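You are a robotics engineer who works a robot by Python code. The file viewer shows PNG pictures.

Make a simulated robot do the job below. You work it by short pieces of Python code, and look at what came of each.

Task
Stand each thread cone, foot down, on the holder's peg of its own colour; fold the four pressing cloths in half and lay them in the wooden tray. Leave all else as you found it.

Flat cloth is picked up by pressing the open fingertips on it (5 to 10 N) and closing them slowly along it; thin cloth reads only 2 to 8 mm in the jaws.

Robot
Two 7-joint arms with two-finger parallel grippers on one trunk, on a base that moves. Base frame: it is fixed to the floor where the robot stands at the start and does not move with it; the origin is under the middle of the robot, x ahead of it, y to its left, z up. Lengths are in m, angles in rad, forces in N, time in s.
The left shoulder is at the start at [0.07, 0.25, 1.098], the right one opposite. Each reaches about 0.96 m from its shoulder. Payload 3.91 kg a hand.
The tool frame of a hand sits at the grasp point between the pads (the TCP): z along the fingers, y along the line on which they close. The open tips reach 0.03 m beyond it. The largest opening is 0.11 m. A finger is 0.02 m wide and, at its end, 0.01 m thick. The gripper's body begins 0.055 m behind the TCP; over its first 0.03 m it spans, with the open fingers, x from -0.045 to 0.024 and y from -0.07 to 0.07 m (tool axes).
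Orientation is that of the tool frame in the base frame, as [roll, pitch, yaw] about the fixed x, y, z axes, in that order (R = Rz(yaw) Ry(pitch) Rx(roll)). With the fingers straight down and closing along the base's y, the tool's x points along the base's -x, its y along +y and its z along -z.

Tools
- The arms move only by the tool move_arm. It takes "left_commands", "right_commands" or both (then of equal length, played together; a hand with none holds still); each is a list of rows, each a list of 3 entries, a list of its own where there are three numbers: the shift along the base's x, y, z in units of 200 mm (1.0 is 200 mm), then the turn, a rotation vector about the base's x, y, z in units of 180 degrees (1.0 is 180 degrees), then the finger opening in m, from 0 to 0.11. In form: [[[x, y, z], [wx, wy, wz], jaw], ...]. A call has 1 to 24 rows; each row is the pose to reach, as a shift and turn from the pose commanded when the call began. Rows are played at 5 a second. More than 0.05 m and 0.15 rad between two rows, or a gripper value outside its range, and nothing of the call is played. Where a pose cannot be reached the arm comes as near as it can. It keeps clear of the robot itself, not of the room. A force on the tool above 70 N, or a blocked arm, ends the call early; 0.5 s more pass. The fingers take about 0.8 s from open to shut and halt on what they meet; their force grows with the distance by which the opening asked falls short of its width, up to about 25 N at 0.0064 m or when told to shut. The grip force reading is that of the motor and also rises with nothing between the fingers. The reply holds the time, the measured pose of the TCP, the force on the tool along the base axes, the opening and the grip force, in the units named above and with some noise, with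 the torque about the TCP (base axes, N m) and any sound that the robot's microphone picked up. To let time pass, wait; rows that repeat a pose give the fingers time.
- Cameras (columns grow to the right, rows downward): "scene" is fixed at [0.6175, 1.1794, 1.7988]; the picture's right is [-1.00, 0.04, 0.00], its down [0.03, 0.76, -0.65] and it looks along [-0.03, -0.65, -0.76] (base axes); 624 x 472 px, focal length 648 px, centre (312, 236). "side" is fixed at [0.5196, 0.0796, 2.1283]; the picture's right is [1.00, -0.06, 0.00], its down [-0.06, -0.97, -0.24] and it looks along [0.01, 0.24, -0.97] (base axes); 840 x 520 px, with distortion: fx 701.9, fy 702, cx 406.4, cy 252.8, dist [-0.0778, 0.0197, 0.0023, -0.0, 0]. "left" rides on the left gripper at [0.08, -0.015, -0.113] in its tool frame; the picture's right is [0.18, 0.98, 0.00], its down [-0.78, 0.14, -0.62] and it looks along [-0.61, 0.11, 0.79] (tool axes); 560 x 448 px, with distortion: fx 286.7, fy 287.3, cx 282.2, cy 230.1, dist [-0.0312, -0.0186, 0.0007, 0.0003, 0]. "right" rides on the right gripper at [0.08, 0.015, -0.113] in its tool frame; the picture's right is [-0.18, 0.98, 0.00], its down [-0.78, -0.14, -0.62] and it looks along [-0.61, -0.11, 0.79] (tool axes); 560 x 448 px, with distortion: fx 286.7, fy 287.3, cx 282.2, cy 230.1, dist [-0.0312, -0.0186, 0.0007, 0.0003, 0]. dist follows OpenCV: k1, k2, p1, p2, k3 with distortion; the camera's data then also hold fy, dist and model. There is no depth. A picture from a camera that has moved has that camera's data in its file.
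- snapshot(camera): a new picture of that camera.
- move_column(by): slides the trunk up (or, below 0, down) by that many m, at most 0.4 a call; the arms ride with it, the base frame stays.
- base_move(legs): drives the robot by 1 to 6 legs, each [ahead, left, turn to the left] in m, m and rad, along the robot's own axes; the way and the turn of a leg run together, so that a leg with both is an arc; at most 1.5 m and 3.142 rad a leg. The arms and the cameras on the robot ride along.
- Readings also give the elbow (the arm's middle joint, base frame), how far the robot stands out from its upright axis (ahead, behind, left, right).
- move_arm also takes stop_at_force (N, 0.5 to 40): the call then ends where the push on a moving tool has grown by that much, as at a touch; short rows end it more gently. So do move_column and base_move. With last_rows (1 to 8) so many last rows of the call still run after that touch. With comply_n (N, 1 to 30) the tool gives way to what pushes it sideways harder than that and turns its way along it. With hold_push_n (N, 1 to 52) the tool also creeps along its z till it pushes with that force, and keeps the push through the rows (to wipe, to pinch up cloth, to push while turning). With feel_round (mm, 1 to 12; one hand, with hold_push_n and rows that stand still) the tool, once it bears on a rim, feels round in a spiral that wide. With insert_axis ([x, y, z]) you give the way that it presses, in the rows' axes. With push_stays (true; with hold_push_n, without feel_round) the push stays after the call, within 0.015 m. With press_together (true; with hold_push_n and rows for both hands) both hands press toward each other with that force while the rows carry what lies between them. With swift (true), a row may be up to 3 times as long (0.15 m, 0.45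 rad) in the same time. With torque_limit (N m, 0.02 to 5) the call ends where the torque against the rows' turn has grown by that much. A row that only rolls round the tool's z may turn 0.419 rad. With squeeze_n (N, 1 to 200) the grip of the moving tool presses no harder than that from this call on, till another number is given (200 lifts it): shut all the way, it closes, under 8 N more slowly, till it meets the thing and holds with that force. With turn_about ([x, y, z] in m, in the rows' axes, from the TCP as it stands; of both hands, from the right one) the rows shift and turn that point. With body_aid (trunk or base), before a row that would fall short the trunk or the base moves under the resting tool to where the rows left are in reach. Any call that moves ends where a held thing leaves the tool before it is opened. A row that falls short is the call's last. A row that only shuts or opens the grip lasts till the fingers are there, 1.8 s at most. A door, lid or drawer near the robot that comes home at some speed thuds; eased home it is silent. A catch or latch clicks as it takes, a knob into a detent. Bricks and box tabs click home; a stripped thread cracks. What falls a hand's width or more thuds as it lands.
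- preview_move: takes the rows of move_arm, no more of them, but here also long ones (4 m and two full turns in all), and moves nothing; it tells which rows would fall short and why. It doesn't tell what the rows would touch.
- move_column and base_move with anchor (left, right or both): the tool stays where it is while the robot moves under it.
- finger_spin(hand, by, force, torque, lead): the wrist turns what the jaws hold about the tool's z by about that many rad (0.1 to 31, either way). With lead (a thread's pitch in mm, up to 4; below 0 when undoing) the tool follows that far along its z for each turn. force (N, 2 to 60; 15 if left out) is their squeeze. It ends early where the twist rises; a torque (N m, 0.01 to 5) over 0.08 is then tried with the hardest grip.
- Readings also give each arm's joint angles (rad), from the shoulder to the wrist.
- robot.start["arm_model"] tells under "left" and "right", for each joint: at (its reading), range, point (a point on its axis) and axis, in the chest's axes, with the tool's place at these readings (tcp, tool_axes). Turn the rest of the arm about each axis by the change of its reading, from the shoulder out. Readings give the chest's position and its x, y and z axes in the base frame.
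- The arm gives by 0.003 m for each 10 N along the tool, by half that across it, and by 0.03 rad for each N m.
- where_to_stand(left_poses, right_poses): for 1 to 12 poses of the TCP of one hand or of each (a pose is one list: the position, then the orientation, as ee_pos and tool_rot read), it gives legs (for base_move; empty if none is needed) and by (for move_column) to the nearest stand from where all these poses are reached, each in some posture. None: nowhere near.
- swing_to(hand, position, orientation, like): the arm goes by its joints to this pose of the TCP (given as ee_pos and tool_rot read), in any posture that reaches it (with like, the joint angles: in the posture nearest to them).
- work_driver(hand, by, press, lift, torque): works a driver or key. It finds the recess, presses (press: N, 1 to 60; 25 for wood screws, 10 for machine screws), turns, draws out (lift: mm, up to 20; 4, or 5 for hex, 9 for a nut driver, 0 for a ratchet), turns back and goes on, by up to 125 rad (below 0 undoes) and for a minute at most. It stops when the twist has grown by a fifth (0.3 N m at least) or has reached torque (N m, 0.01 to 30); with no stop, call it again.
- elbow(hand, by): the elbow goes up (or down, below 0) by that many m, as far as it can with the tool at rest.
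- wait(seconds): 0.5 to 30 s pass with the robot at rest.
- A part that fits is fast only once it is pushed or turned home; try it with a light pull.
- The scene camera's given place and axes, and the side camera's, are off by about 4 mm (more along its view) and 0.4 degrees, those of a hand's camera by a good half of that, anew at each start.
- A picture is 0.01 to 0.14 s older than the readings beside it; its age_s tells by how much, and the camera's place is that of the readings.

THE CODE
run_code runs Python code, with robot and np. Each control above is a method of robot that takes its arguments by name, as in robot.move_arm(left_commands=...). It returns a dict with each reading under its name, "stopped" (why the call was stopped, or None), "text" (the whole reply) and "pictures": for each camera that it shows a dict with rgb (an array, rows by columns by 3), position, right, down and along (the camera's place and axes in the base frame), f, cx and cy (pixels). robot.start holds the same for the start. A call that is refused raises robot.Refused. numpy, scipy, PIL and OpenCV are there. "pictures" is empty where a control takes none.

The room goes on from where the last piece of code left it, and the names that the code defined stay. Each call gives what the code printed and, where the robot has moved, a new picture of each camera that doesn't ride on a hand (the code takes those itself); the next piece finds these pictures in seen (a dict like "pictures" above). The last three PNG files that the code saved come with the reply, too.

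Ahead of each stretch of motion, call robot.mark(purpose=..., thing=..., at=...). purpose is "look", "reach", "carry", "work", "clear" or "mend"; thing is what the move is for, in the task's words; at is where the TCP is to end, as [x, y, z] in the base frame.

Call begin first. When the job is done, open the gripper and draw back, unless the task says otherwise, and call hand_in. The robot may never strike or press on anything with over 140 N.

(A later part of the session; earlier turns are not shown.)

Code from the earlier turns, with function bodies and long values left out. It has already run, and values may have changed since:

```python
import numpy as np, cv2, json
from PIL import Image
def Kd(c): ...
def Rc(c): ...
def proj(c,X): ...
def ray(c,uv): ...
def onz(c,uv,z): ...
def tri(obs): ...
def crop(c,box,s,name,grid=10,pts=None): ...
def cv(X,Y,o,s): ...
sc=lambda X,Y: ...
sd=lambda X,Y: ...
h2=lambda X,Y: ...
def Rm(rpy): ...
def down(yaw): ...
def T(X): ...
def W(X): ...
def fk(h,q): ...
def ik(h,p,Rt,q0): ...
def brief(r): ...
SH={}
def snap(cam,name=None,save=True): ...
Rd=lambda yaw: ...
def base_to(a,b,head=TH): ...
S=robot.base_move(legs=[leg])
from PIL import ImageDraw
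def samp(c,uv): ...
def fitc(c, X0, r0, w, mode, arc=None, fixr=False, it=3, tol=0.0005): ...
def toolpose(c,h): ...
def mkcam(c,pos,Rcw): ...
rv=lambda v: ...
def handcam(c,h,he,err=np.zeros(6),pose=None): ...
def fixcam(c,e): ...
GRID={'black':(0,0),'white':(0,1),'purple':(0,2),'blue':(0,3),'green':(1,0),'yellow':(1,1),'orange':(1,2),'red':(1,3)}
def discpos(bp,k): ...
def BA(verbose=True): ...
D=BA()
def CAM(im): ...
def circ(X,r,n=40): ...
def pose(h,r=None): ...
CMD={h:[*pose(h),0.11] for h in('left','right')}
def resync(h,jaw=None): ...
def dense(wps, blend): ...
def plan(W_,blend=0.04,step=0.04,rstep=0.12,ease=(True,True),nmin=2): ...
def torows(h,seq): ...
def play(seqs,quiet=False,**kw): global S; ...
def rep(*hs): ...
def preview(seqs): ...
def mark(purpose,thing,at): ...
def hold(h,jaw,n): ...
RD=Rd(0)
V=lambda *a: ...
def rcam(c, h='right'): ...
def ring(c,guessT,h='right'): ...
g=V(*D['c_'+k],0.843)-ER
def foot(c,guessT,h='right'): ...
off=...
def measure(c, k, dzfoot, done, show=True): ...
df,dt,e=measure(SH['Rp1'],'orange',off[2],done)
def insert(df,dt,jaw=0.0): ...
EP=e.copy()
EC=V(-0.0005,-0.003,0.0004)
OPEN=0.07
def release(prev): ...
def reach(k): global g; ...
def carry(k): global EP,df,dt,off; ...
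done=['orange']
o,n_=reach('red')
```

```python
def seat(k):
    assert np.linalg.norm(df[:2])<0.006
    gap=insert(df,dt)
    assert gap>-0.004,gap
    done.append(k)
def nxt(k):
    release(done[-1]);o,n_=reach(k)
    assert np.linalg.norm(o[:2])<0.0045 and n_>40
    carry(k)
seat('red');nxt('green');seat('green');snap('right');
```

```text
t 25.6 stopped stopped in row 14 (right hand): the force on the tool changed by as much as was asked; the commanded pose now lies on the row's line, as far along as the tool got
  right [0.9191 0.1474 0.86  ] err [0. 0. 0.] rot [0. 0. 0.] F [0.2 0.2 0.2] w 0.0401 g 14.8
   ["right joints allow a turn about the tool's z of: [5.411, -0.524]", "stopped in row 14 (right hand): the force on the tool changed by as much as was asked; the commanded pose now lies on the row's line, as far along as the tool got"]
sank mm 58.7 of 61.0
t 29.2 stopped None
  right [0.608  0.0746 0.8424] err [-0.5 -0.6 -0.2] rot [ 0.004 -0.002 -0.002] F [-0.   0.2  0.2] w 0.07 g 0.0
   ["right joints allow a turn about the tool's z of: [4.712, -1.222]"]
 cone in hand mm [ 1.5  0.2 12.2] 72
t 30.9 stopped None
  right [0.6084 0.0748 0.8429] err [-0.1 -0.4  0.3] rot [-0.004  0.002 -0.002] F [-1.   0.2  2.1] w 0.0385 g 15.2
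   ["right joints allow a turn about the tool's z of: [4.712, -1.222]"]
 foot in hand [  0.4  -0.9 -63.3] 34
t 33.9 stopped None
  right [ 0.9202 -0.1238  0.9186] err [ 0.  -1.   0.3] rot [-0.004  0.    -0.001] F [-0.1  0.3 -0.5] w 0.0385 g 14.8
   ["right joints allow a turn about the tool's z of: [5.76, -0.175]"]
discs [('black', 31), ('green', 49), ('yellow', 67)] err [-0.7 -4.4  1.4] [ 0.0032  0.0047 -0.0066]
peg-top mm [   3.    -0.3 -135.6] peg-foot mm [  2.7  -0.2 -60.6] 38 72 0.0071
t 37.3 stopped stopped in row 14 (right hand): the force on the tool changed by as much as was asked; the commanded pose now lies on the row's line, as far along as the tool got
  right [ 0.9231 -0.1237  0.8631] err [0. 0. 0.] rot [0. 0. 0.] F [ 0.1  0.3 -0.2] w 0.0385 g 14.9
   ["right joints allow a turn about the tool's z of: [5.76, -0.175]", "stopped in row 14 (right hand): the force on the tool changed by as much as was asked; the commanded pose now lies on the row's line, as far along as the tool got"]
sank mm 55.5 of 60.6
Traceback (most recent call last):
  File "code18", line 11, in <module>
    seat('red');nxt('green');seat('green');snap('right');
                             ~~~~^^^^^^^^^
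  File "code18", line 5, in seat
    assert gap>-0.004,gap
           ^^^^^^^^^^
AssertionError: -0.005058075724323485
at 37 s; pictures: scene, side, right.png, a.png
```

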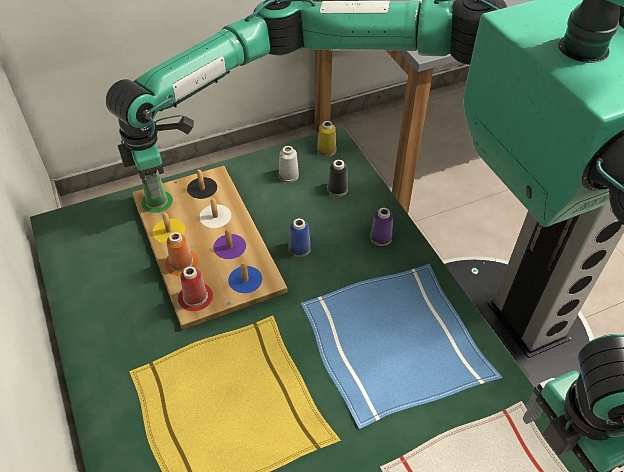

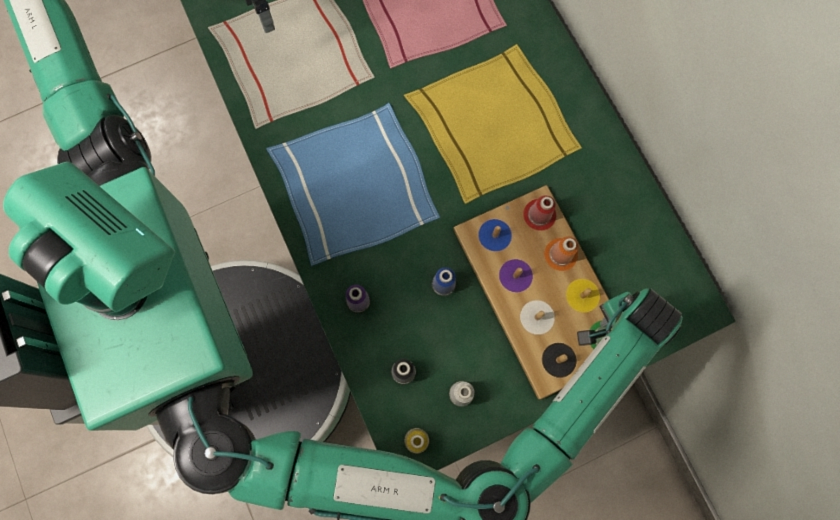

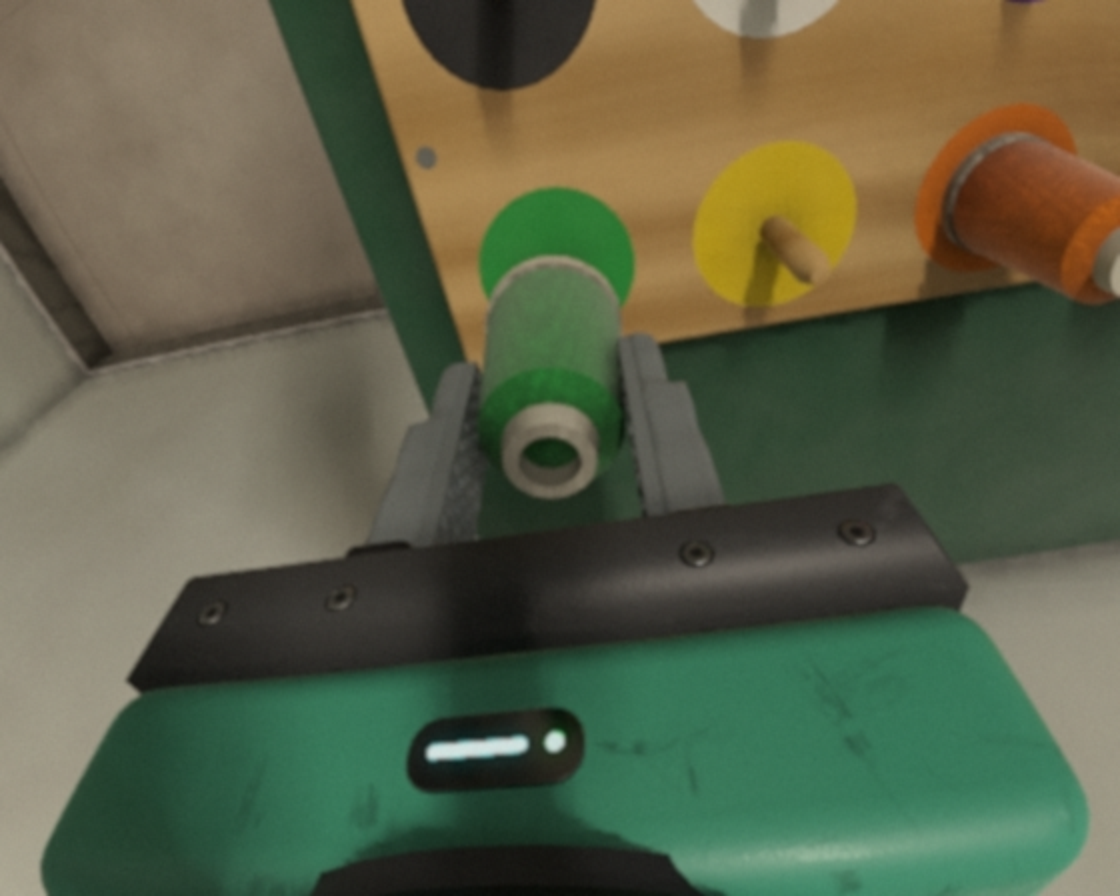

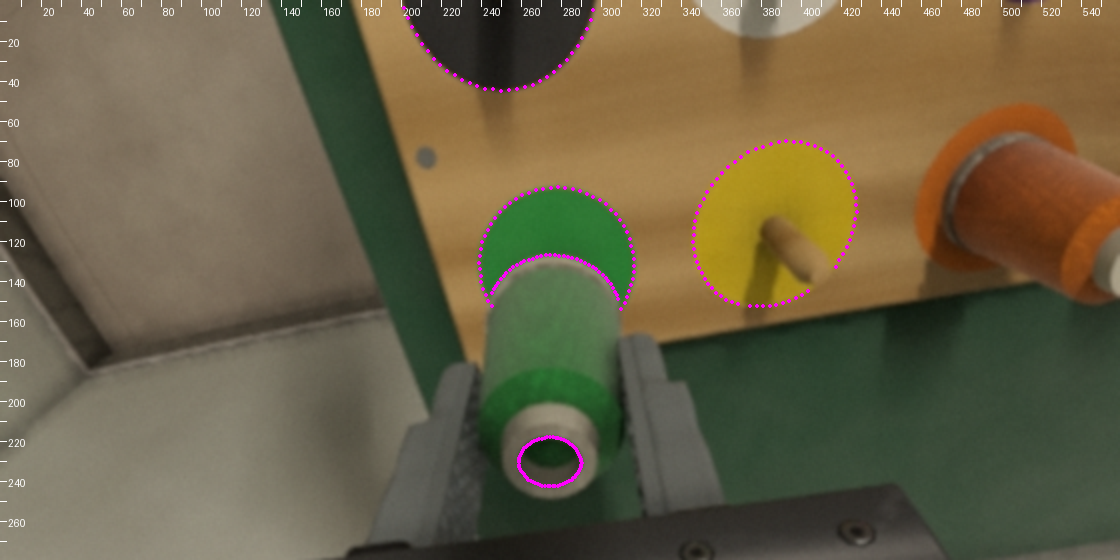

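```python
c=snap('right');cc=rcam(c)
for nm,cx in(('orange',SH['Rp_green']),):
    pass
p=pose('right')[0]
for z in(0.8685,0.8704,0.873,0.876):
    X,f,_=ring(c,V(*p[:2],z));print(z,(X-T(discpos(D['board'],'green'))+EP)*1000,f['r'])
```

```text
0.8685 [ 4.5702 -0.4079 74.4506] 0.007520343656657653
0.8704 [ 3.1069 -0.0788 76.3506] 0.0073896659553769175
0.873 [ 1.1048  0.3714 78.9506] 0.007210753320956735
0.876 [-1.2058  0.8911 81.9506] 0.007003981644672496
at 37 s; pictures: right.png
```

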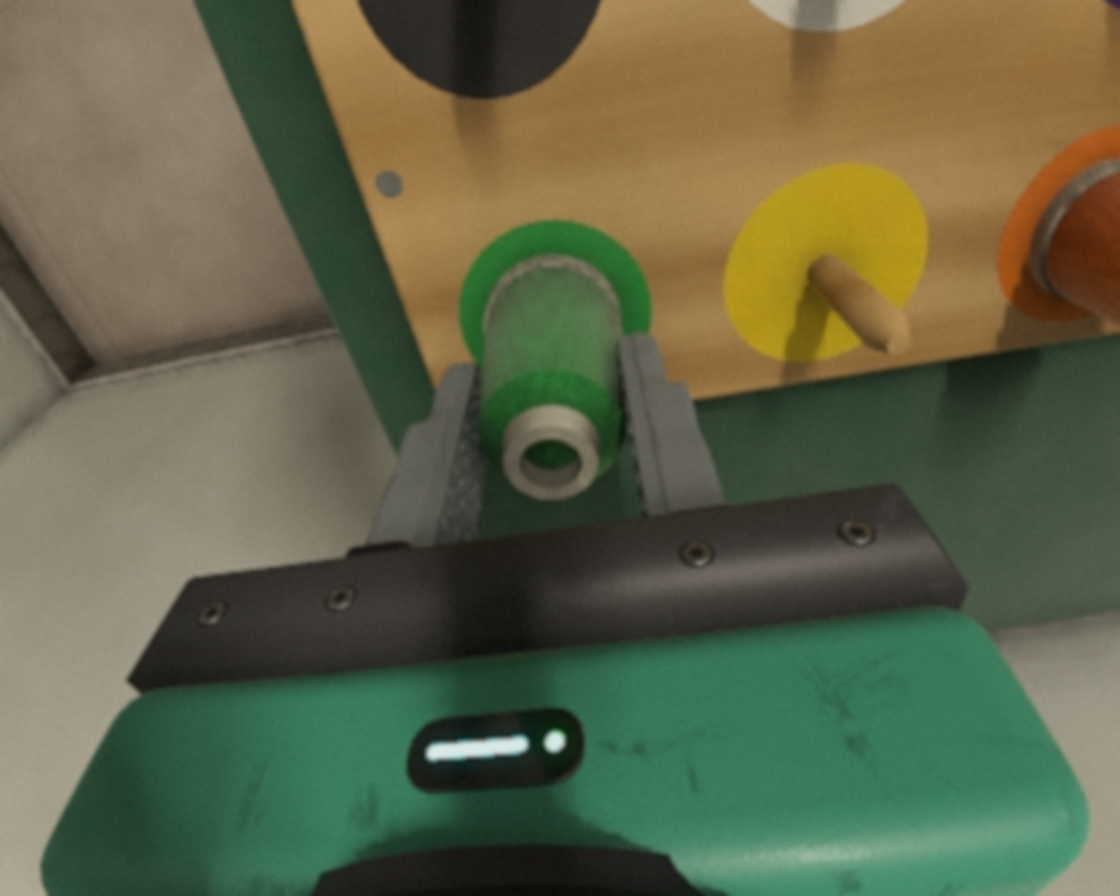

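```python
done.append('green')
p0=CMD['right'][0].copy();g=V(*D['c_yellow'],0.843)-EC
preview(plan({'right':[(V(*p0[:2],0.94),RD,OPEN),(V(*g[:2],0.93),RD,OPEN),(g,RD,OPEN),(V(*g[:2],0.95),RD,OPEN)]},blend=.01))
```

```text
every row is in reach
at 37 s; pictures: scene, side
```

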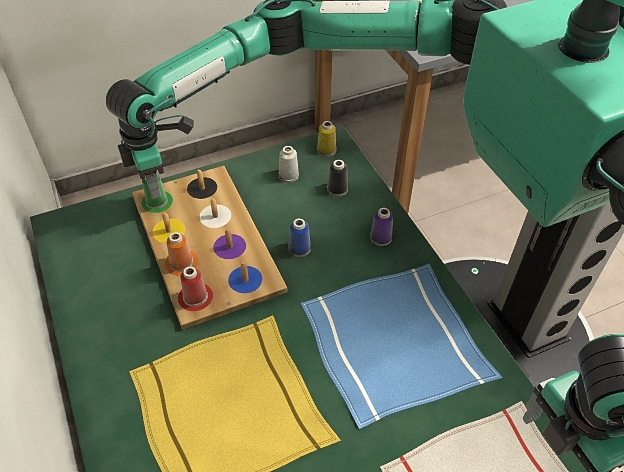

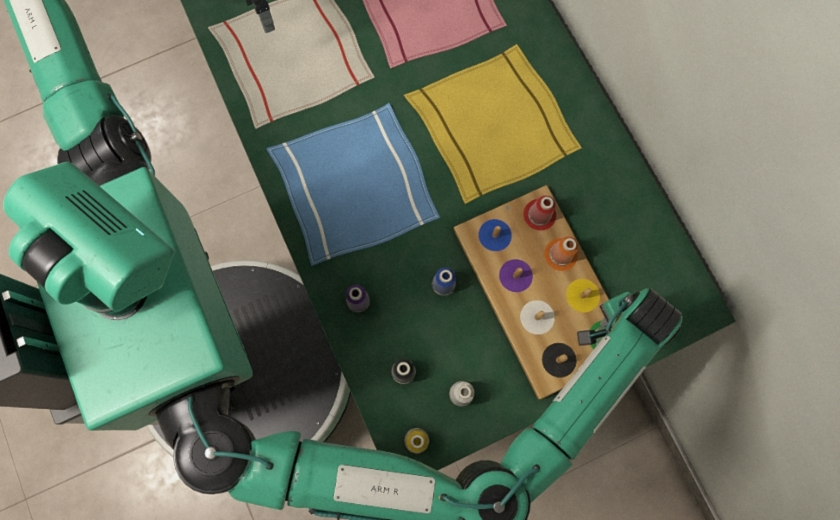

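```python
def seat(k):
    assert np.linalg.norm(df[:2])<0.006
    gap=insert(df,dt)
    assert gap>-0.007,gap
    done.append(k)
EP=V(0,-0.005,0.0014)
nxt('yellow');seat('yellow');snap('right');
```

```text
t 41.4 stopped None
  right [ 0.5156 -0.1466  0.8425] err [-0.2 -1.4 -0.1] rot [ 0.007 -0.002 -0.001] F [0.  0.1 0.3] w 0.0697 g 0.0
   ["right joints allow a turn about the tool's z of: [5.061, -0.698]"]
 cone in hand mm [ 2.4 -0.2 12.1] 71
t 42.8 stopped None
  right [ 0.5151 -0.1459  0.8431] err [-0.8 -0.6  0.5] rot [ 0.006  0.002 -0.001] F [-0.5 -0.5  1.7] w 0.0389 g 16.8
   ["right joints allow a turn about the tool's z of: [5.061, -0.698]"]
 foot in hand [  0.8  -0.7 -63.5] 34
t 46.0 stopped None
  right [ 0.9205 -0.0329  0.9186] err [-0.4  0.4  0.1] rot [ 0.004 -0.    -0.001] F [-0.1  0.1 -0.1] w 0.0391 g 14.7
   ["right joints allow a turn about the tool's z of: [5.585, -0.349]"]
discs [('black', 42), ('white', 31), ('yellow', 46)] err [-0.7 -5.1  1.1] [ 0.0072  0.0003 -0.005 ]
peg-top mm [  -0.7   -0.4 -135.1] peg-foot mm [  0.5  -0.5 -60.1] 42 72 0.0074
t 49.6 stopped stopped in row 14 (right hand): the force on the tool changed by as much as was asked; the commanded pose now lies on the row's line, as far along as the tool got
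  right [ 0.9209 -0.0332  0.8603] err [0. 0. 0.] rot [0. 0. 0.] F [0.1 0.2 0. ] w 0.0389 g 14.6
   ["right joints allow a turn about the tool's z of: [5.585, -0.349]", "stopped in row 14 (right hand): the force on the tool changed by as much as was asked; the commanded pose now lies on the row's line, as far along as the tool got"]
sank mm 58.3 of 60.1
at 50 s; pictures: scene, side, a.png, right.png
```

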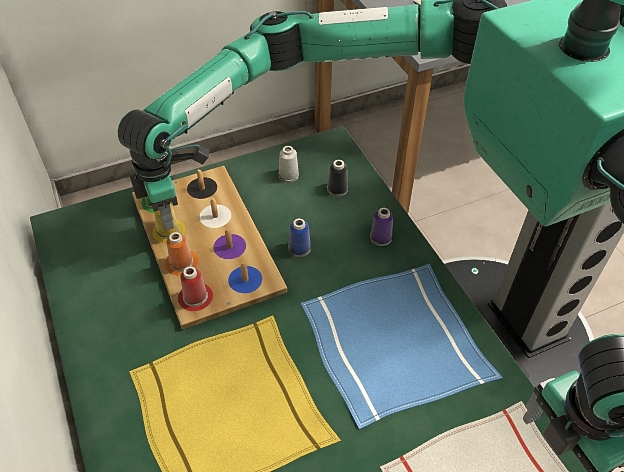

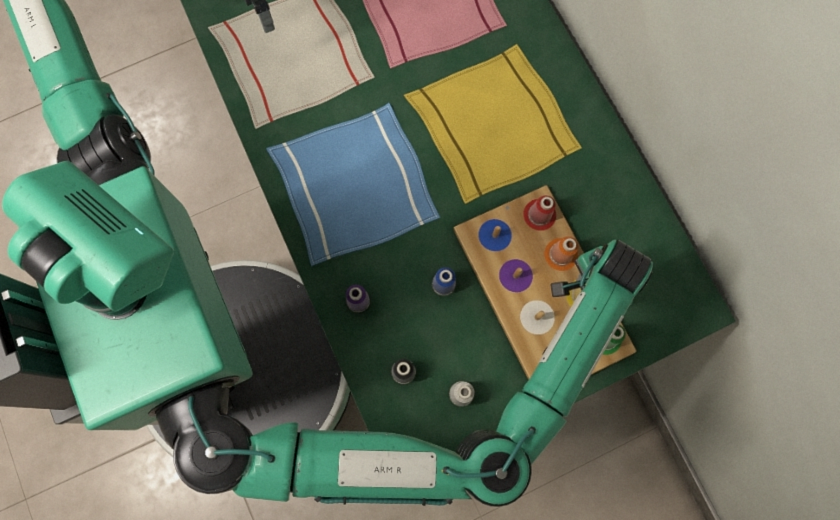

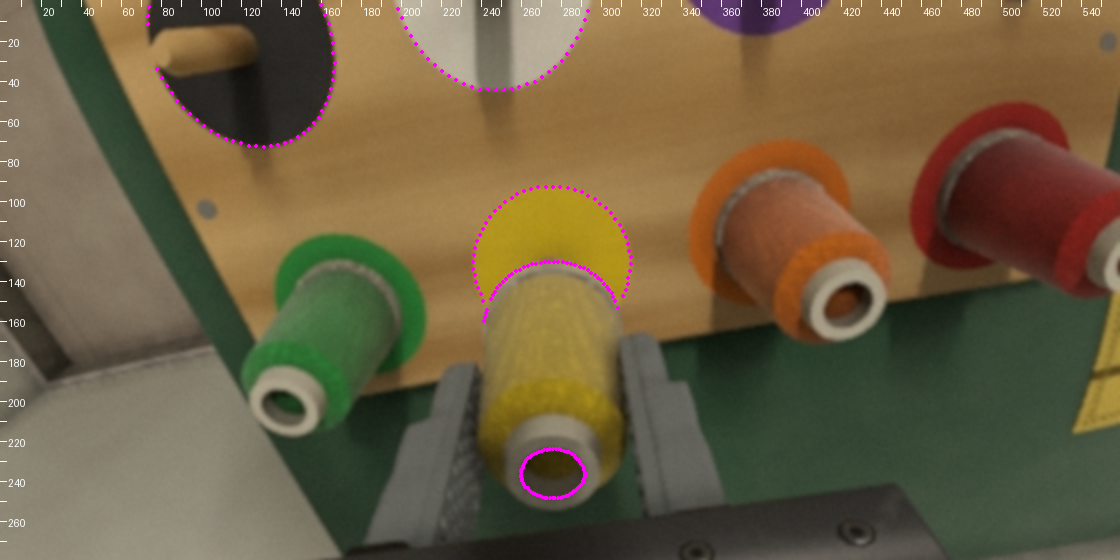

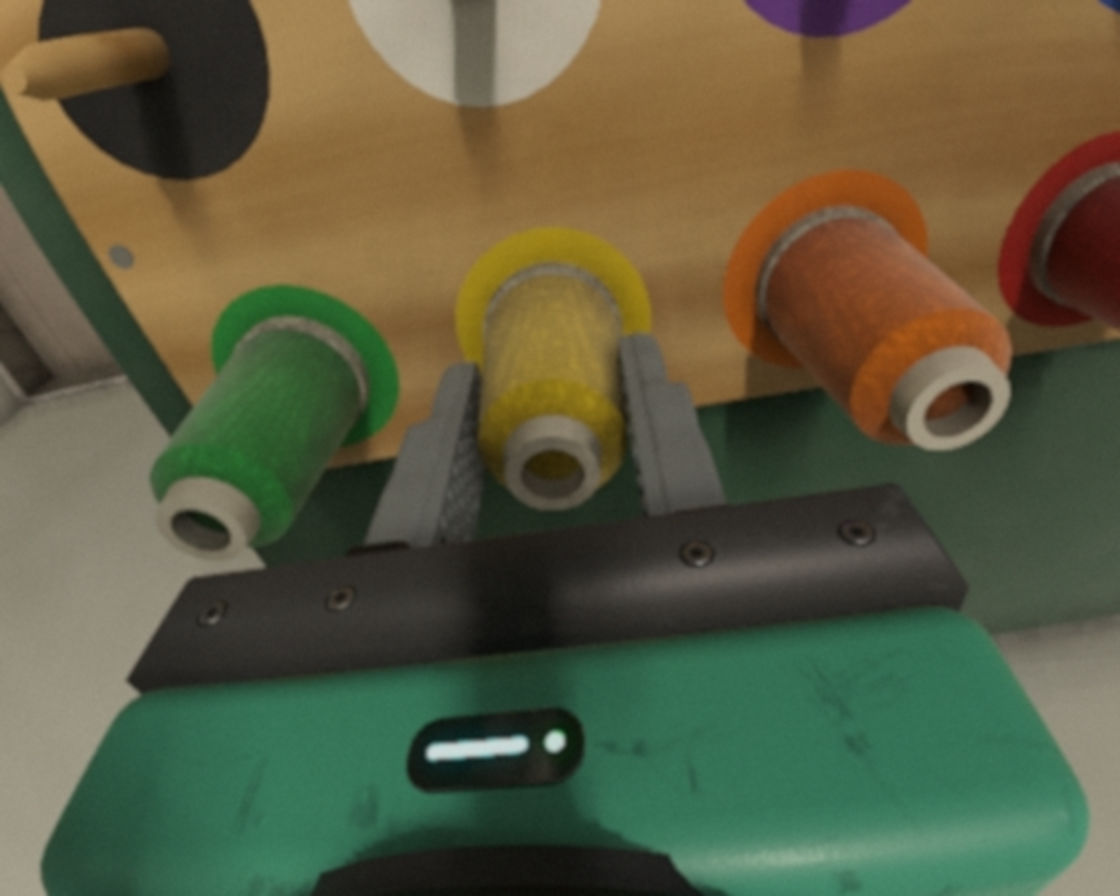

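```python
_m=measure
def measure2(c,k,dz,done_): return _m(c,k,dz,[j for j in done_ if GRID[j][0]==1])
measure=measure2
EP=V(-0.0005,-0.004,0.001)
nxt('black');seat('black');nxt('white');seat('white');snap('right');
```

```text
t 53.4 stopped None
  right [ 0.5469 -0.0205  0.8421] err [-0.6 -0.9 -0.5] rot [-0.002 -0.002 -0.001] F [0.1 0.3 0.2] w 0.0698 g 0.1
   ["right joints allow a turn about the tool's z of: [4.887, -1.222]"]
 cone in hand mm [ 2.3  0.2 12.5] 72
t 54.7 stopped None
  right [ 0.5473 -0.0205  0.8432] err [-0.2 -1.   0.6] rot [-0.006  0.002 -0.001] F [ 0.9 -0.2  1.3] w 0.04 g 11.2
   ["right joints allow a turn about the tool's z of: [4.887, -1.222]"]
 foot in hand [  3.1  -1.4 -63.6] 30
t 57.6 stopped None
  right [ 0.8195 -0.1243  0.9188] err [ 0.3 -0.5 -0.2] rot [-0.006  0.002 -0.001] F [ 0.1  0.2 -0.3] w 0.0398 g 15.5
   ["right joints allow a turn about the tool's z of: [5.411, -0.524]"]
discs [('black', 47), ('white', 69), ('purple', 67)] err [-0.5 -4.   0.4] [ 0.0091  0.0104 -0.0047]
peg-top mm [   0.3    0.4 -134.6] peg-foot mm [  2.2  -0.5 -59.6] 40 63 0.0073
t 61.1 stopped stopped in row 14 (right hand): the force on the tool changed by as much as was asked; the commanded pose now lies on the row's line, as far along as the tool got
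  right [ 0.821  -0.1244  0.8603] err [0. 0. 0.] rot [0. 0. 0.] F [ 1.5  0.5 -0.1] w 0.0398 g 14.5
   ["right joints allow a turn about the tool's z of: [5.585, -0.524]", "stopped in row 14 (right hand): the force on the tool changed by as much as was asked; the commanded pose now lies on the row's line, as far along as the tool got"]
sank mm 58.5 of 59.6
t 64.1 stopped None
  right [ 0.6288 -0.1049  0.8427] err [-0.1 -1.2  0.1] rot [ 0.006 -0.003  0.   ] F [0.  0.  0.1] w 0.0698 g 0.0
   ["right joints allow a turn about the tool's z of: [5.061, -0.698]"]
 cone in hand mm [ 1.9  1.  11.9] 61
t 66.2 stopped None
  right [ 0.6289 -0.1041  0.8429] err [-0.  -0.5  0.3] rot [ 0.002 -0.004  0.   ] F [1.  0.1 1.6] w 0.0385 g 14.8
   ["right joints allow a turn about the tool's z of: [5.061, -0.698]"]
 foot in hand [  0.7  -0.8 -63.3] 38
t 68.6 stopped None
  right [ 0.822  -0.0344  0.9191] err [ 0.5 -0.1 -0.2] rot [ 0.004 -0.002  0.   ] F [ 0.1  0.2 -0.4] w 0.0385 g 15.1
   ["right joints allow a turn about the tool's z of: [5.411, -0.524]"]
discs [('black', 51), ('white', 45), ('purple', 69), ('blue', 67)] err [-0.5 -4.2  0.8] [ 0.0078  0.0065 -0.0041]
peg-top mm [   1.6   -0.2 -135.7] peg-foot mm [ -0.9  -0.4 -60.7] 26 69 0.007
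t 71.9 stopped stopped in row 14 (right hand): the force on the tool changed by as much as was asked; the commanded pose now lies on the row's line, as far along as the tool got
  right [ 0.8214 -0.0344  0.8657] err [0. 0. 0.] rot [0. 0. 0.] F [ 0.1  0.2 -0.3] w 0.0385 g 15.1
   ["right joints allow a turn about the tool's z of: [5.411, -0.524]", "stopped in row 14 (right hand): the force on the tool changed by as much as was asked; the commanded pose now lies on the row's line, as far along as the tool got"]
sank mm 53.4 of 60.7
Traceback (most recent call last):
  File "code22", line 6, in <module>
    nxt('black');seat('black');nxt('white');seat('white');snap('right');
                                            ~~~~^^^^^^^^^
  File "code21", line 5, in seat
    assert gap>-0.007,gap
           ^^^^^^^^^^
AssertionError: -0.007329043106490518
at 72 s; pictures: scene, side, right.png, a.png
```

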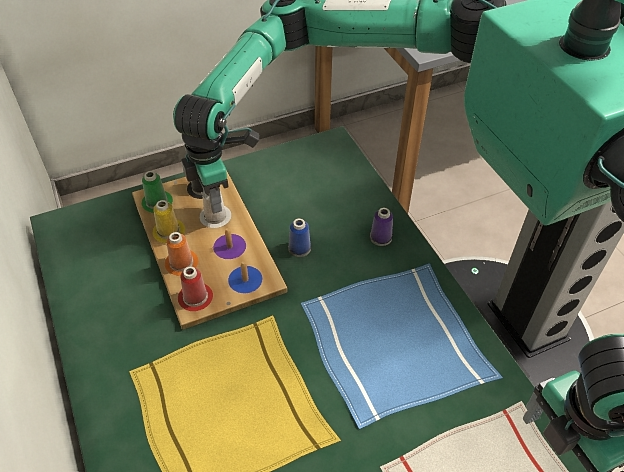

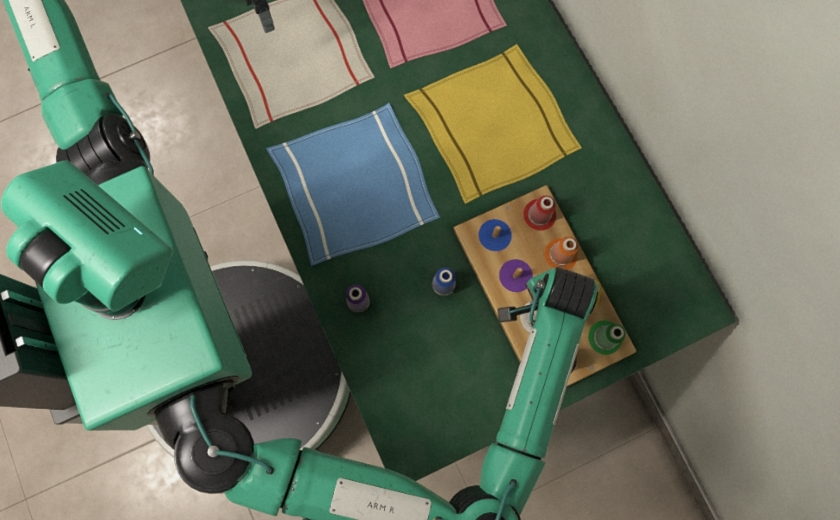

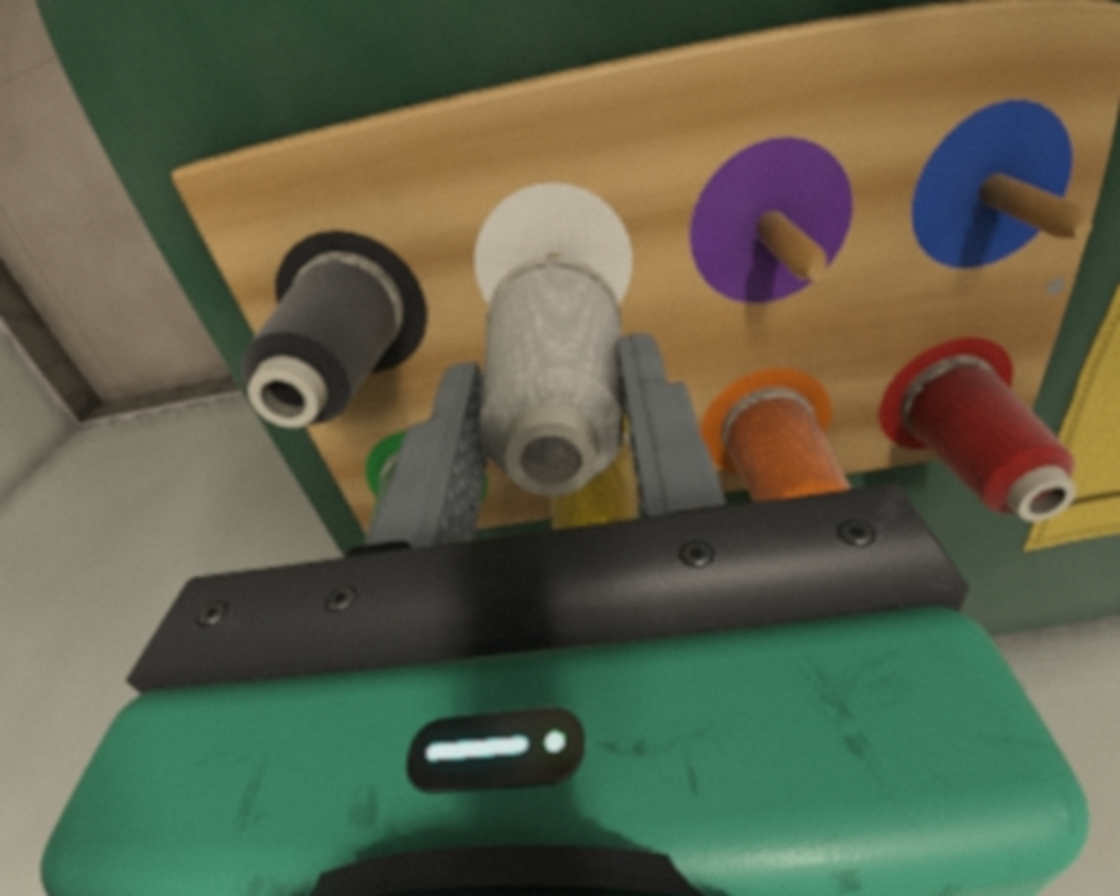

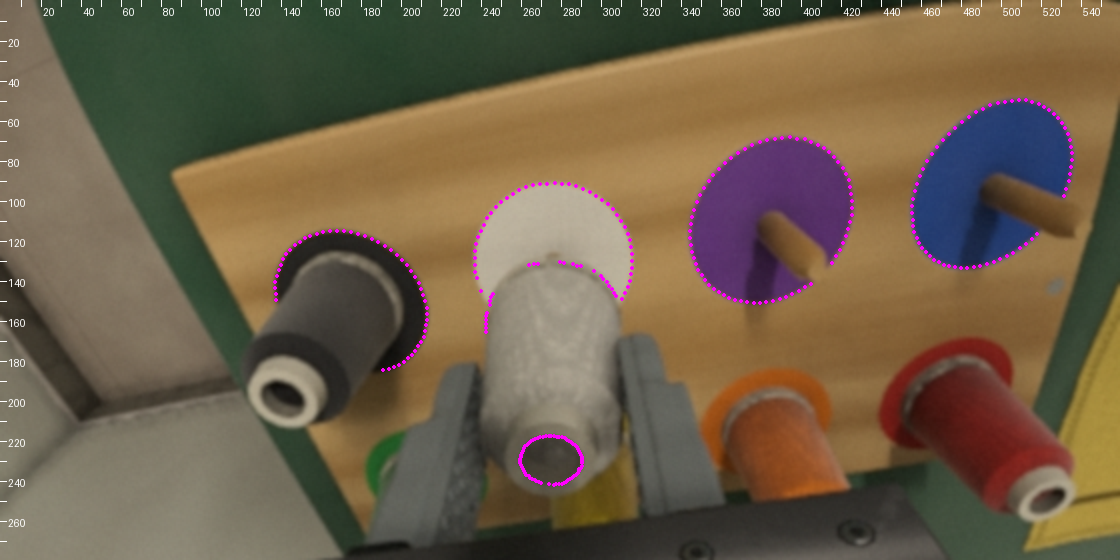

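```python
c=snap('right');crop(c,(200,90,360,260),6,'a.png')
```

```text
at 72 s; pictures: right.png, a.png
```

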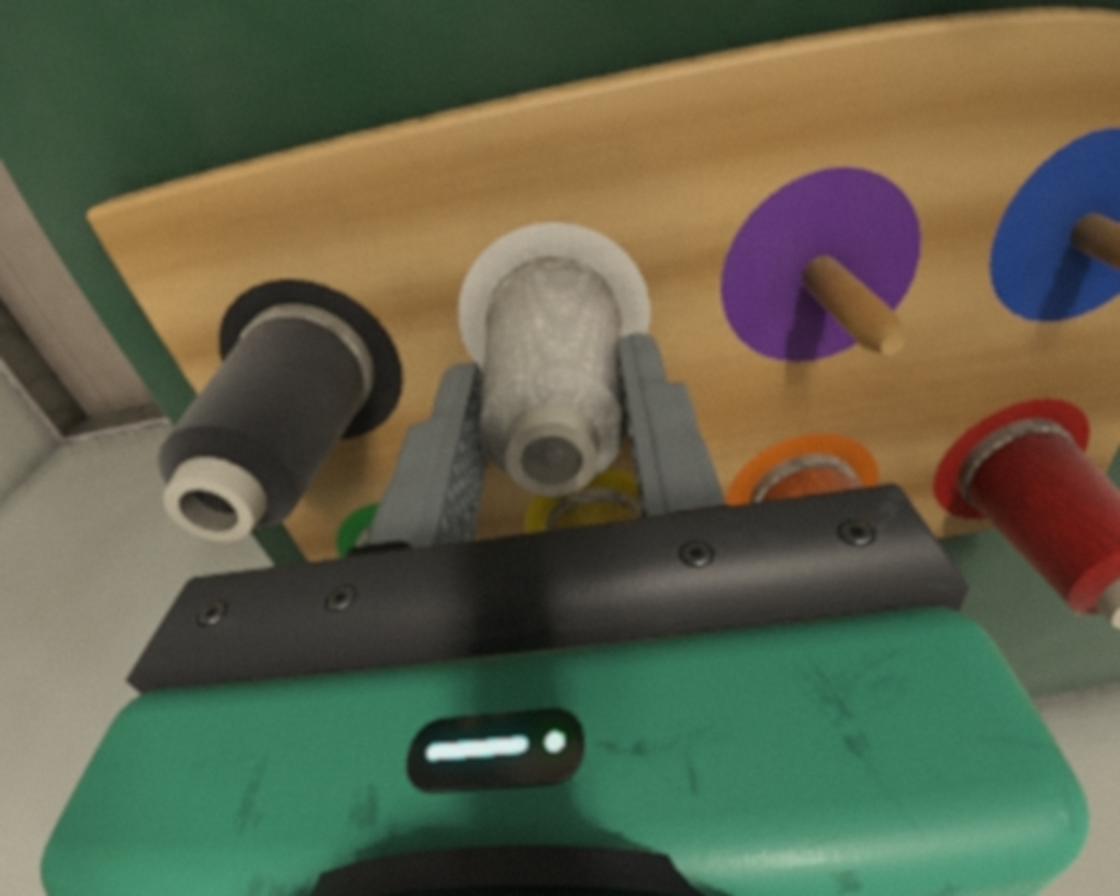

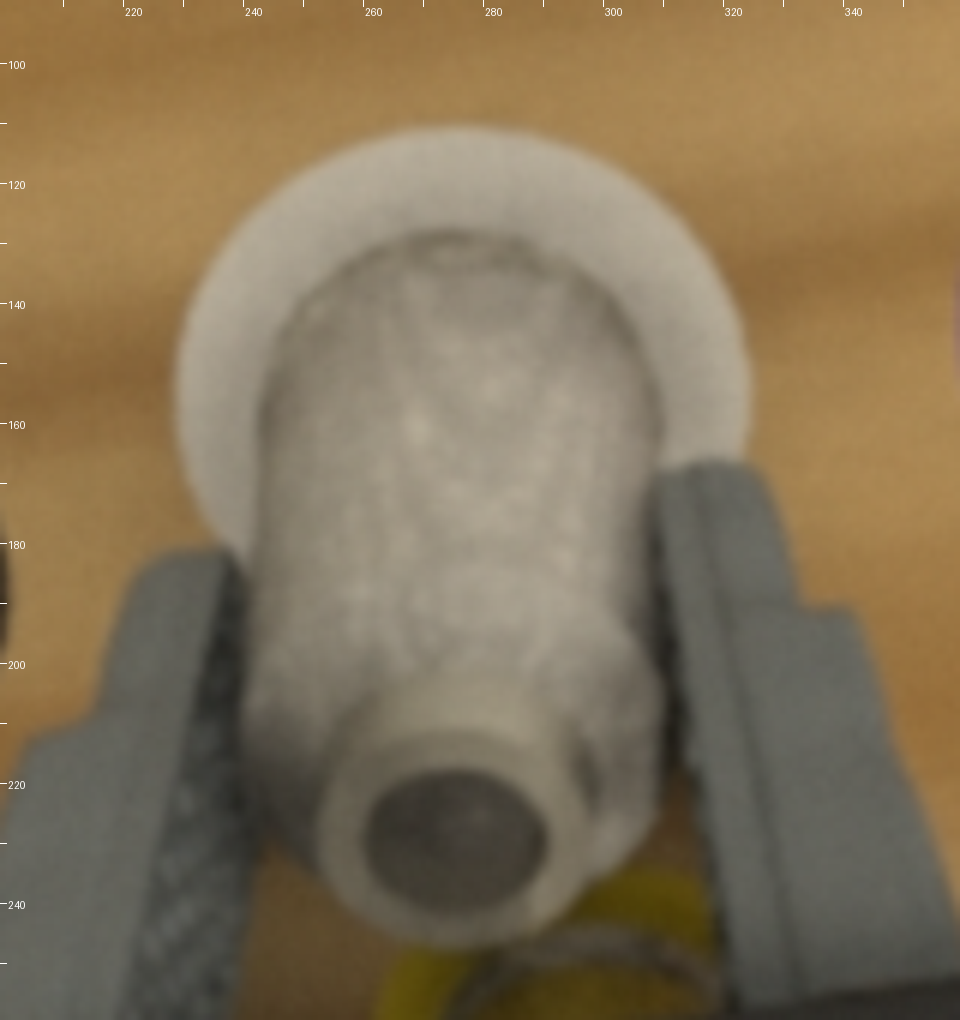

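```python
done.append('white')
def seat(k):
    assert np.linalg.norm(df[:2])<0.006
    gap=insert(df,dt)
    assert gap>-0.009,gap
    done.append(k)
EC=V(-0.0018,-0.003,0.0004)
nxt('purple');seat('purple');nxt('blue');seat('blue');snap('right');
```

```text
t 75.4 stopped None
  right [0.5271 0.1421 0.8429] err [ 0.5 -0.3  0.3] rot [ 0.001 -0.    -0.002] F [-0.1  0.2  0.2] w 0.0697 g 0.0
   ["right joints allow a turn about the tool's z of: [4.363, -1.571]"]
 cone in hand mm [-0.9 -0.3 11.7] 72
t 77.3 stopped None
  right [0.5264 0.1425 0.8427] err [-0.2  0.1  0.1] rot [ 0.004  0.002 -0.002] F [-0.1  0.1  0.2] w 0.0403 g 15.2
   ["right joints allow a turn about the tool's z of: [4.363, -1.571]"]
 foot in hand [ -1.4  -0.5 -63.1] 37
t 80.2 stopped None
  right [0.824  0.0548 0.9187] err [ 0.5 -0.8  0. ] rot [-0.004  0.    -0.002] F [ 0.1  0.2 -0.4] w 0.0403 g 15.3
   ["right joints allow a turn about the tool's z of: [5.236, -0.698]"]
discs [('black', 49), ('white', 41), ('purple', 47), ('blue', 69)] err [-0.4 -4.4  0.8] [ 0.0078  0.0049 -0.0045]
peg-top mm [  -1.6    1.9 -135.5] peg-foot mm [ -0.1   0.9 -60.5] 37 66 0.0074
t 83.6 stopped stopped in row 14 (right hand): the force on the tool changed by as much as was asked; the commanded pose now lies on the row's line, as far along as the tool got
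  right [0.8237 0.0572 0.8593] err [0. 0. 0.] rot [0. 0. 0.] F [ 0.   0.1 -0.2] w 0.0403 g 14.9
   ["right joints allow a turn about the tool's z of: [5.236, -0.698]", "stopped in row 14 (right hand): the force on the tool changed by as much as was asked; the commanded pose now lies on the row's line, as far along as the tool got"]
sank mm 59.4 of 60.5
t 86.4 stopped None
  right [0.6909 0.1005 0.8424] err [-0.8 -0.7 -0.2] rot [-0.001  0.    -0.003] F [0.1 0.2 0.1] w 0.0704 g 0.0
   ["right joints allow a turn about the tool's z of: [4.887, -1.047]"]
 cone in hand mm [ 0.2  1.2 12.2] 72
t 88.3 stopped None
  right [0.6913 0.1009 0.8427] err [-0.3 -0.4  0.1] rot [ 0.     0.004 -0.002] F [0.  0.1 0. ] w 0.0391 g 14.7
   ["right joints allow a turn about the tool's z of: [4.887, -1.047]"]
 foot in hand [ -1.1  -0.9 -63.1] 43
t 90.4 stopped None
  right [0.8221 0.1456 0.9194] err [-0.9 -0.6  0.7] rot [ 0.006  0.002 -0.002] F [-0.1  0.4 -0.3] w 0.0391 g 14.2
   ["right joints allow a turn about the tool's z of: [5.061, -0.873]"]
discs [('white', 37), ('purple', 50), ('blue', 48)] err [ 0.4 -3.5  0.4] [-0.0007  0.0028 -0.0054]
peg-top mm [  -1.7   -0.  -135.6] peg-foot mm [ -0.1  -0.4 -60.6] 35 72 0.0073
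t 93.8 stopped stopped in row 14 (right hand): the force on the tool changed by as much as was asked; the commanded pose now lies on the row's line, as far along as the tool got
  right [0.8222 0.1456 0.86  ] err [0. 0. 0.] rot [0. 0. 0.] F [-0.2  0.3  0.3] w 0.0391 g 14.8
   ["right joints allow a turn about the tool's z of: [5.236, -0.873]", "stopped in row 14 (right hand): the force on the tool changed by as much as was asked; the commanded pose now lies on the row's line, as far along as the tool got"]
sank mm 59.4 of 60.6
at 94 s; pictures: scene, side, a.png, right.png
```

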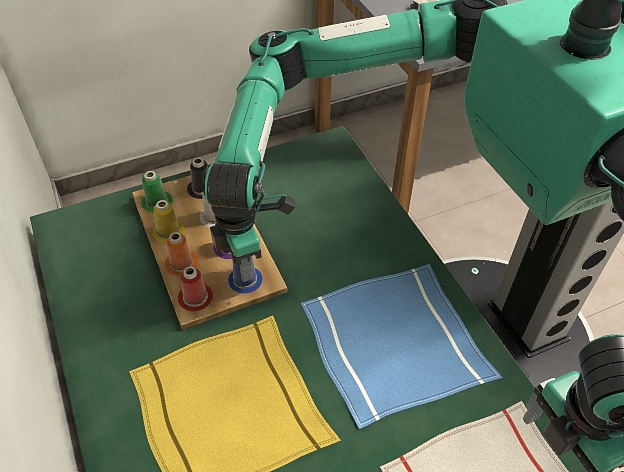

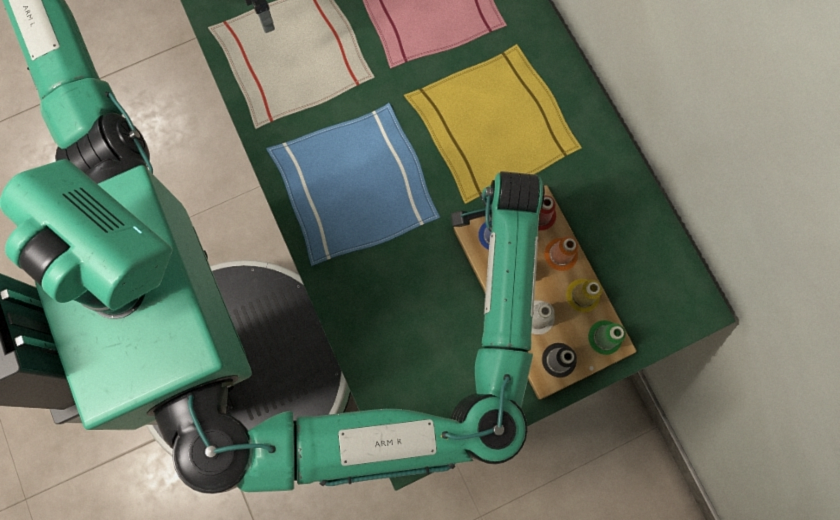

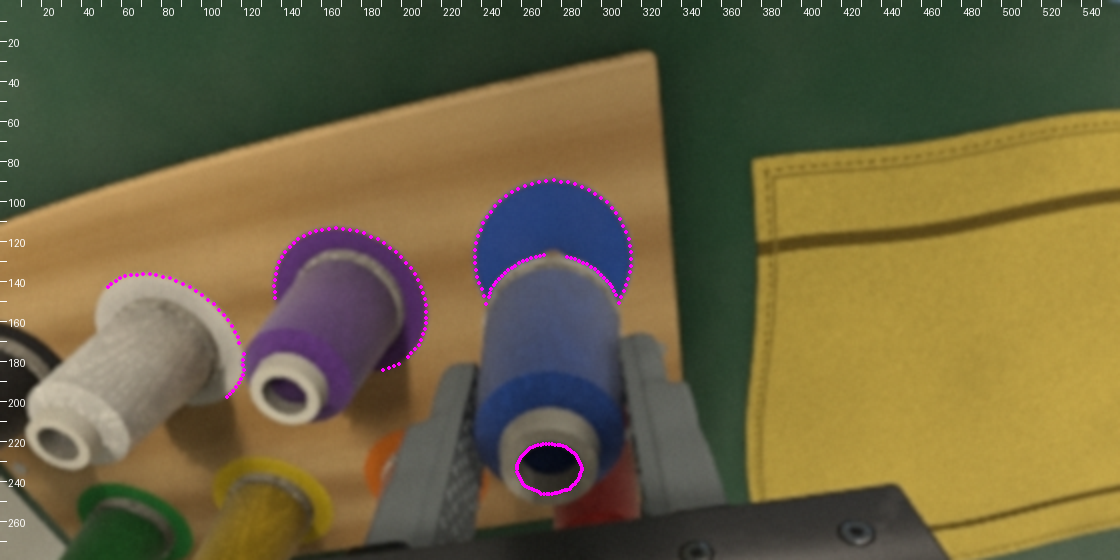

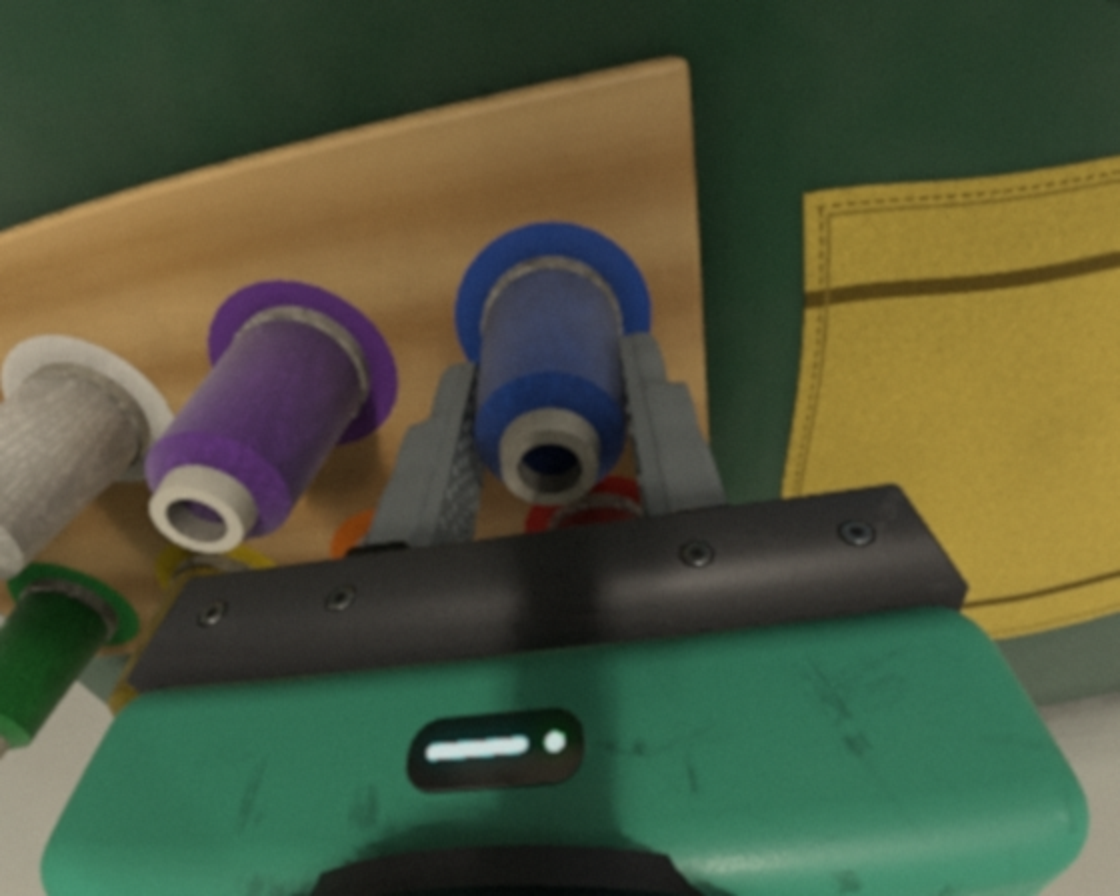

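```python
def ortho(c,z,ar,br,s=1500,name=None,pts=None,grid=0.05):
    # picture: up = +a (away from the robot), left = +b
    H_=int((ar[1]-ar[0])*s);W_=int((br[1]-br[0])*s)
    aa=ar[1]-(np.arange(H_)+.5)/s;bb=br[1]-(np.arange(W_)+.5)/s
    X=W(np.stack([*np.meshgrid(aa,bb,indexing='ij'),np.full((H_,W_),z)],-1).reshape(-1,3))
    Y=(X-np.array(c['position']))@Rc(c).T;K,d=Kd(c)
    x=Y[:,0]/Y[:,2];y=Y[:,1]/Y[:,2];r2=x*x+y*y;k_=1+d[0]*r2+d[1]*r2*r2
    u=K[0,0]*(x*k_+2*d[2]*x*y+d[3]*(r2+2*x*x))+K[0,2];v=K[1,1]*(y*k_+d[2]*(r2+2*y*y)+2*d[3]*x*y)+K[1,2]
    bad=(Y[:,2]<=0)|(r2>2.3);u[bad]=-9
    im=cv2.remap(c['rgb'],u.reshape(H_,W_).astype('f4'),v.reshape(H_,W_).astype('f4'),cv2.INTER_CUBIC)
    if name:
        I=Image.fromarray(im);dd=ImageDraw.Draw(I,'RGBA')
        for a in np.arange(np.ceil(ar[0]/grid)*grid,ar[1],grid):
            y_=(ar[1]-a)*s;dd.line([0,y_,W_,y_],fill=(255,255,255,50));dd.text((2,y_),'%.2f'%a,fill='white')
        for b in np.arange(np.ceil(br[0]/grid)*grid,br[1],grid):
            x_=(br[1]-b)*s;dd.line([x_,0,x_,H_],fill=(255,255,255,50));dd.text((x_+2,2),'%.2f'%b,fill='white')
        if pts is not None:
            for p in pts: x_=(br[1]-p[1])*s;y_=(ar[1]-p[0])*s;dd.ellipse([x_-2,y_-2,x_+2,y_+2],fill=(255,0,255))
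        I.save(name)
    return im
ortho(CAM('L2'),0.782,(0.42,1.2),(0.5,1.4),1200,'a.png')
ortho(CAM('L1'),0.782,(0.42,1.2),(0.5,1.4),1200,'b.png')
ortho(fixcam(seen['side'],D['side']),0.782,(0.42,1.2),(0.1,0.95),1200,'c.png')
for nm,u1,u2 in[('rim corner in',h2(1083,505),h2(972,198)),('corner out',h2(1052,483),h2(938,183)),('far',h2(1083,752),h2(1040,660))]:
    X,e=tri([(CAM('L1'),u1),(CAM('L2'),u2)]);print(nm,T(X),e)
```

```text
rim corner in [0.5334 0.9065 0.8052] [array([-0.7,  0.1]), array([ 0.9, -0.4])]
corner out [0.534  0.9001 0.78  ] [array([ 0.5, -0.1]), array([-0.7,  0.3])]
far [0.8931 1.2316 0.804 ] [array([-0.3,  0.1]), array([ 0.4, -0.1])]
at 94 s; pictures: a.png, b.png, c.png
```

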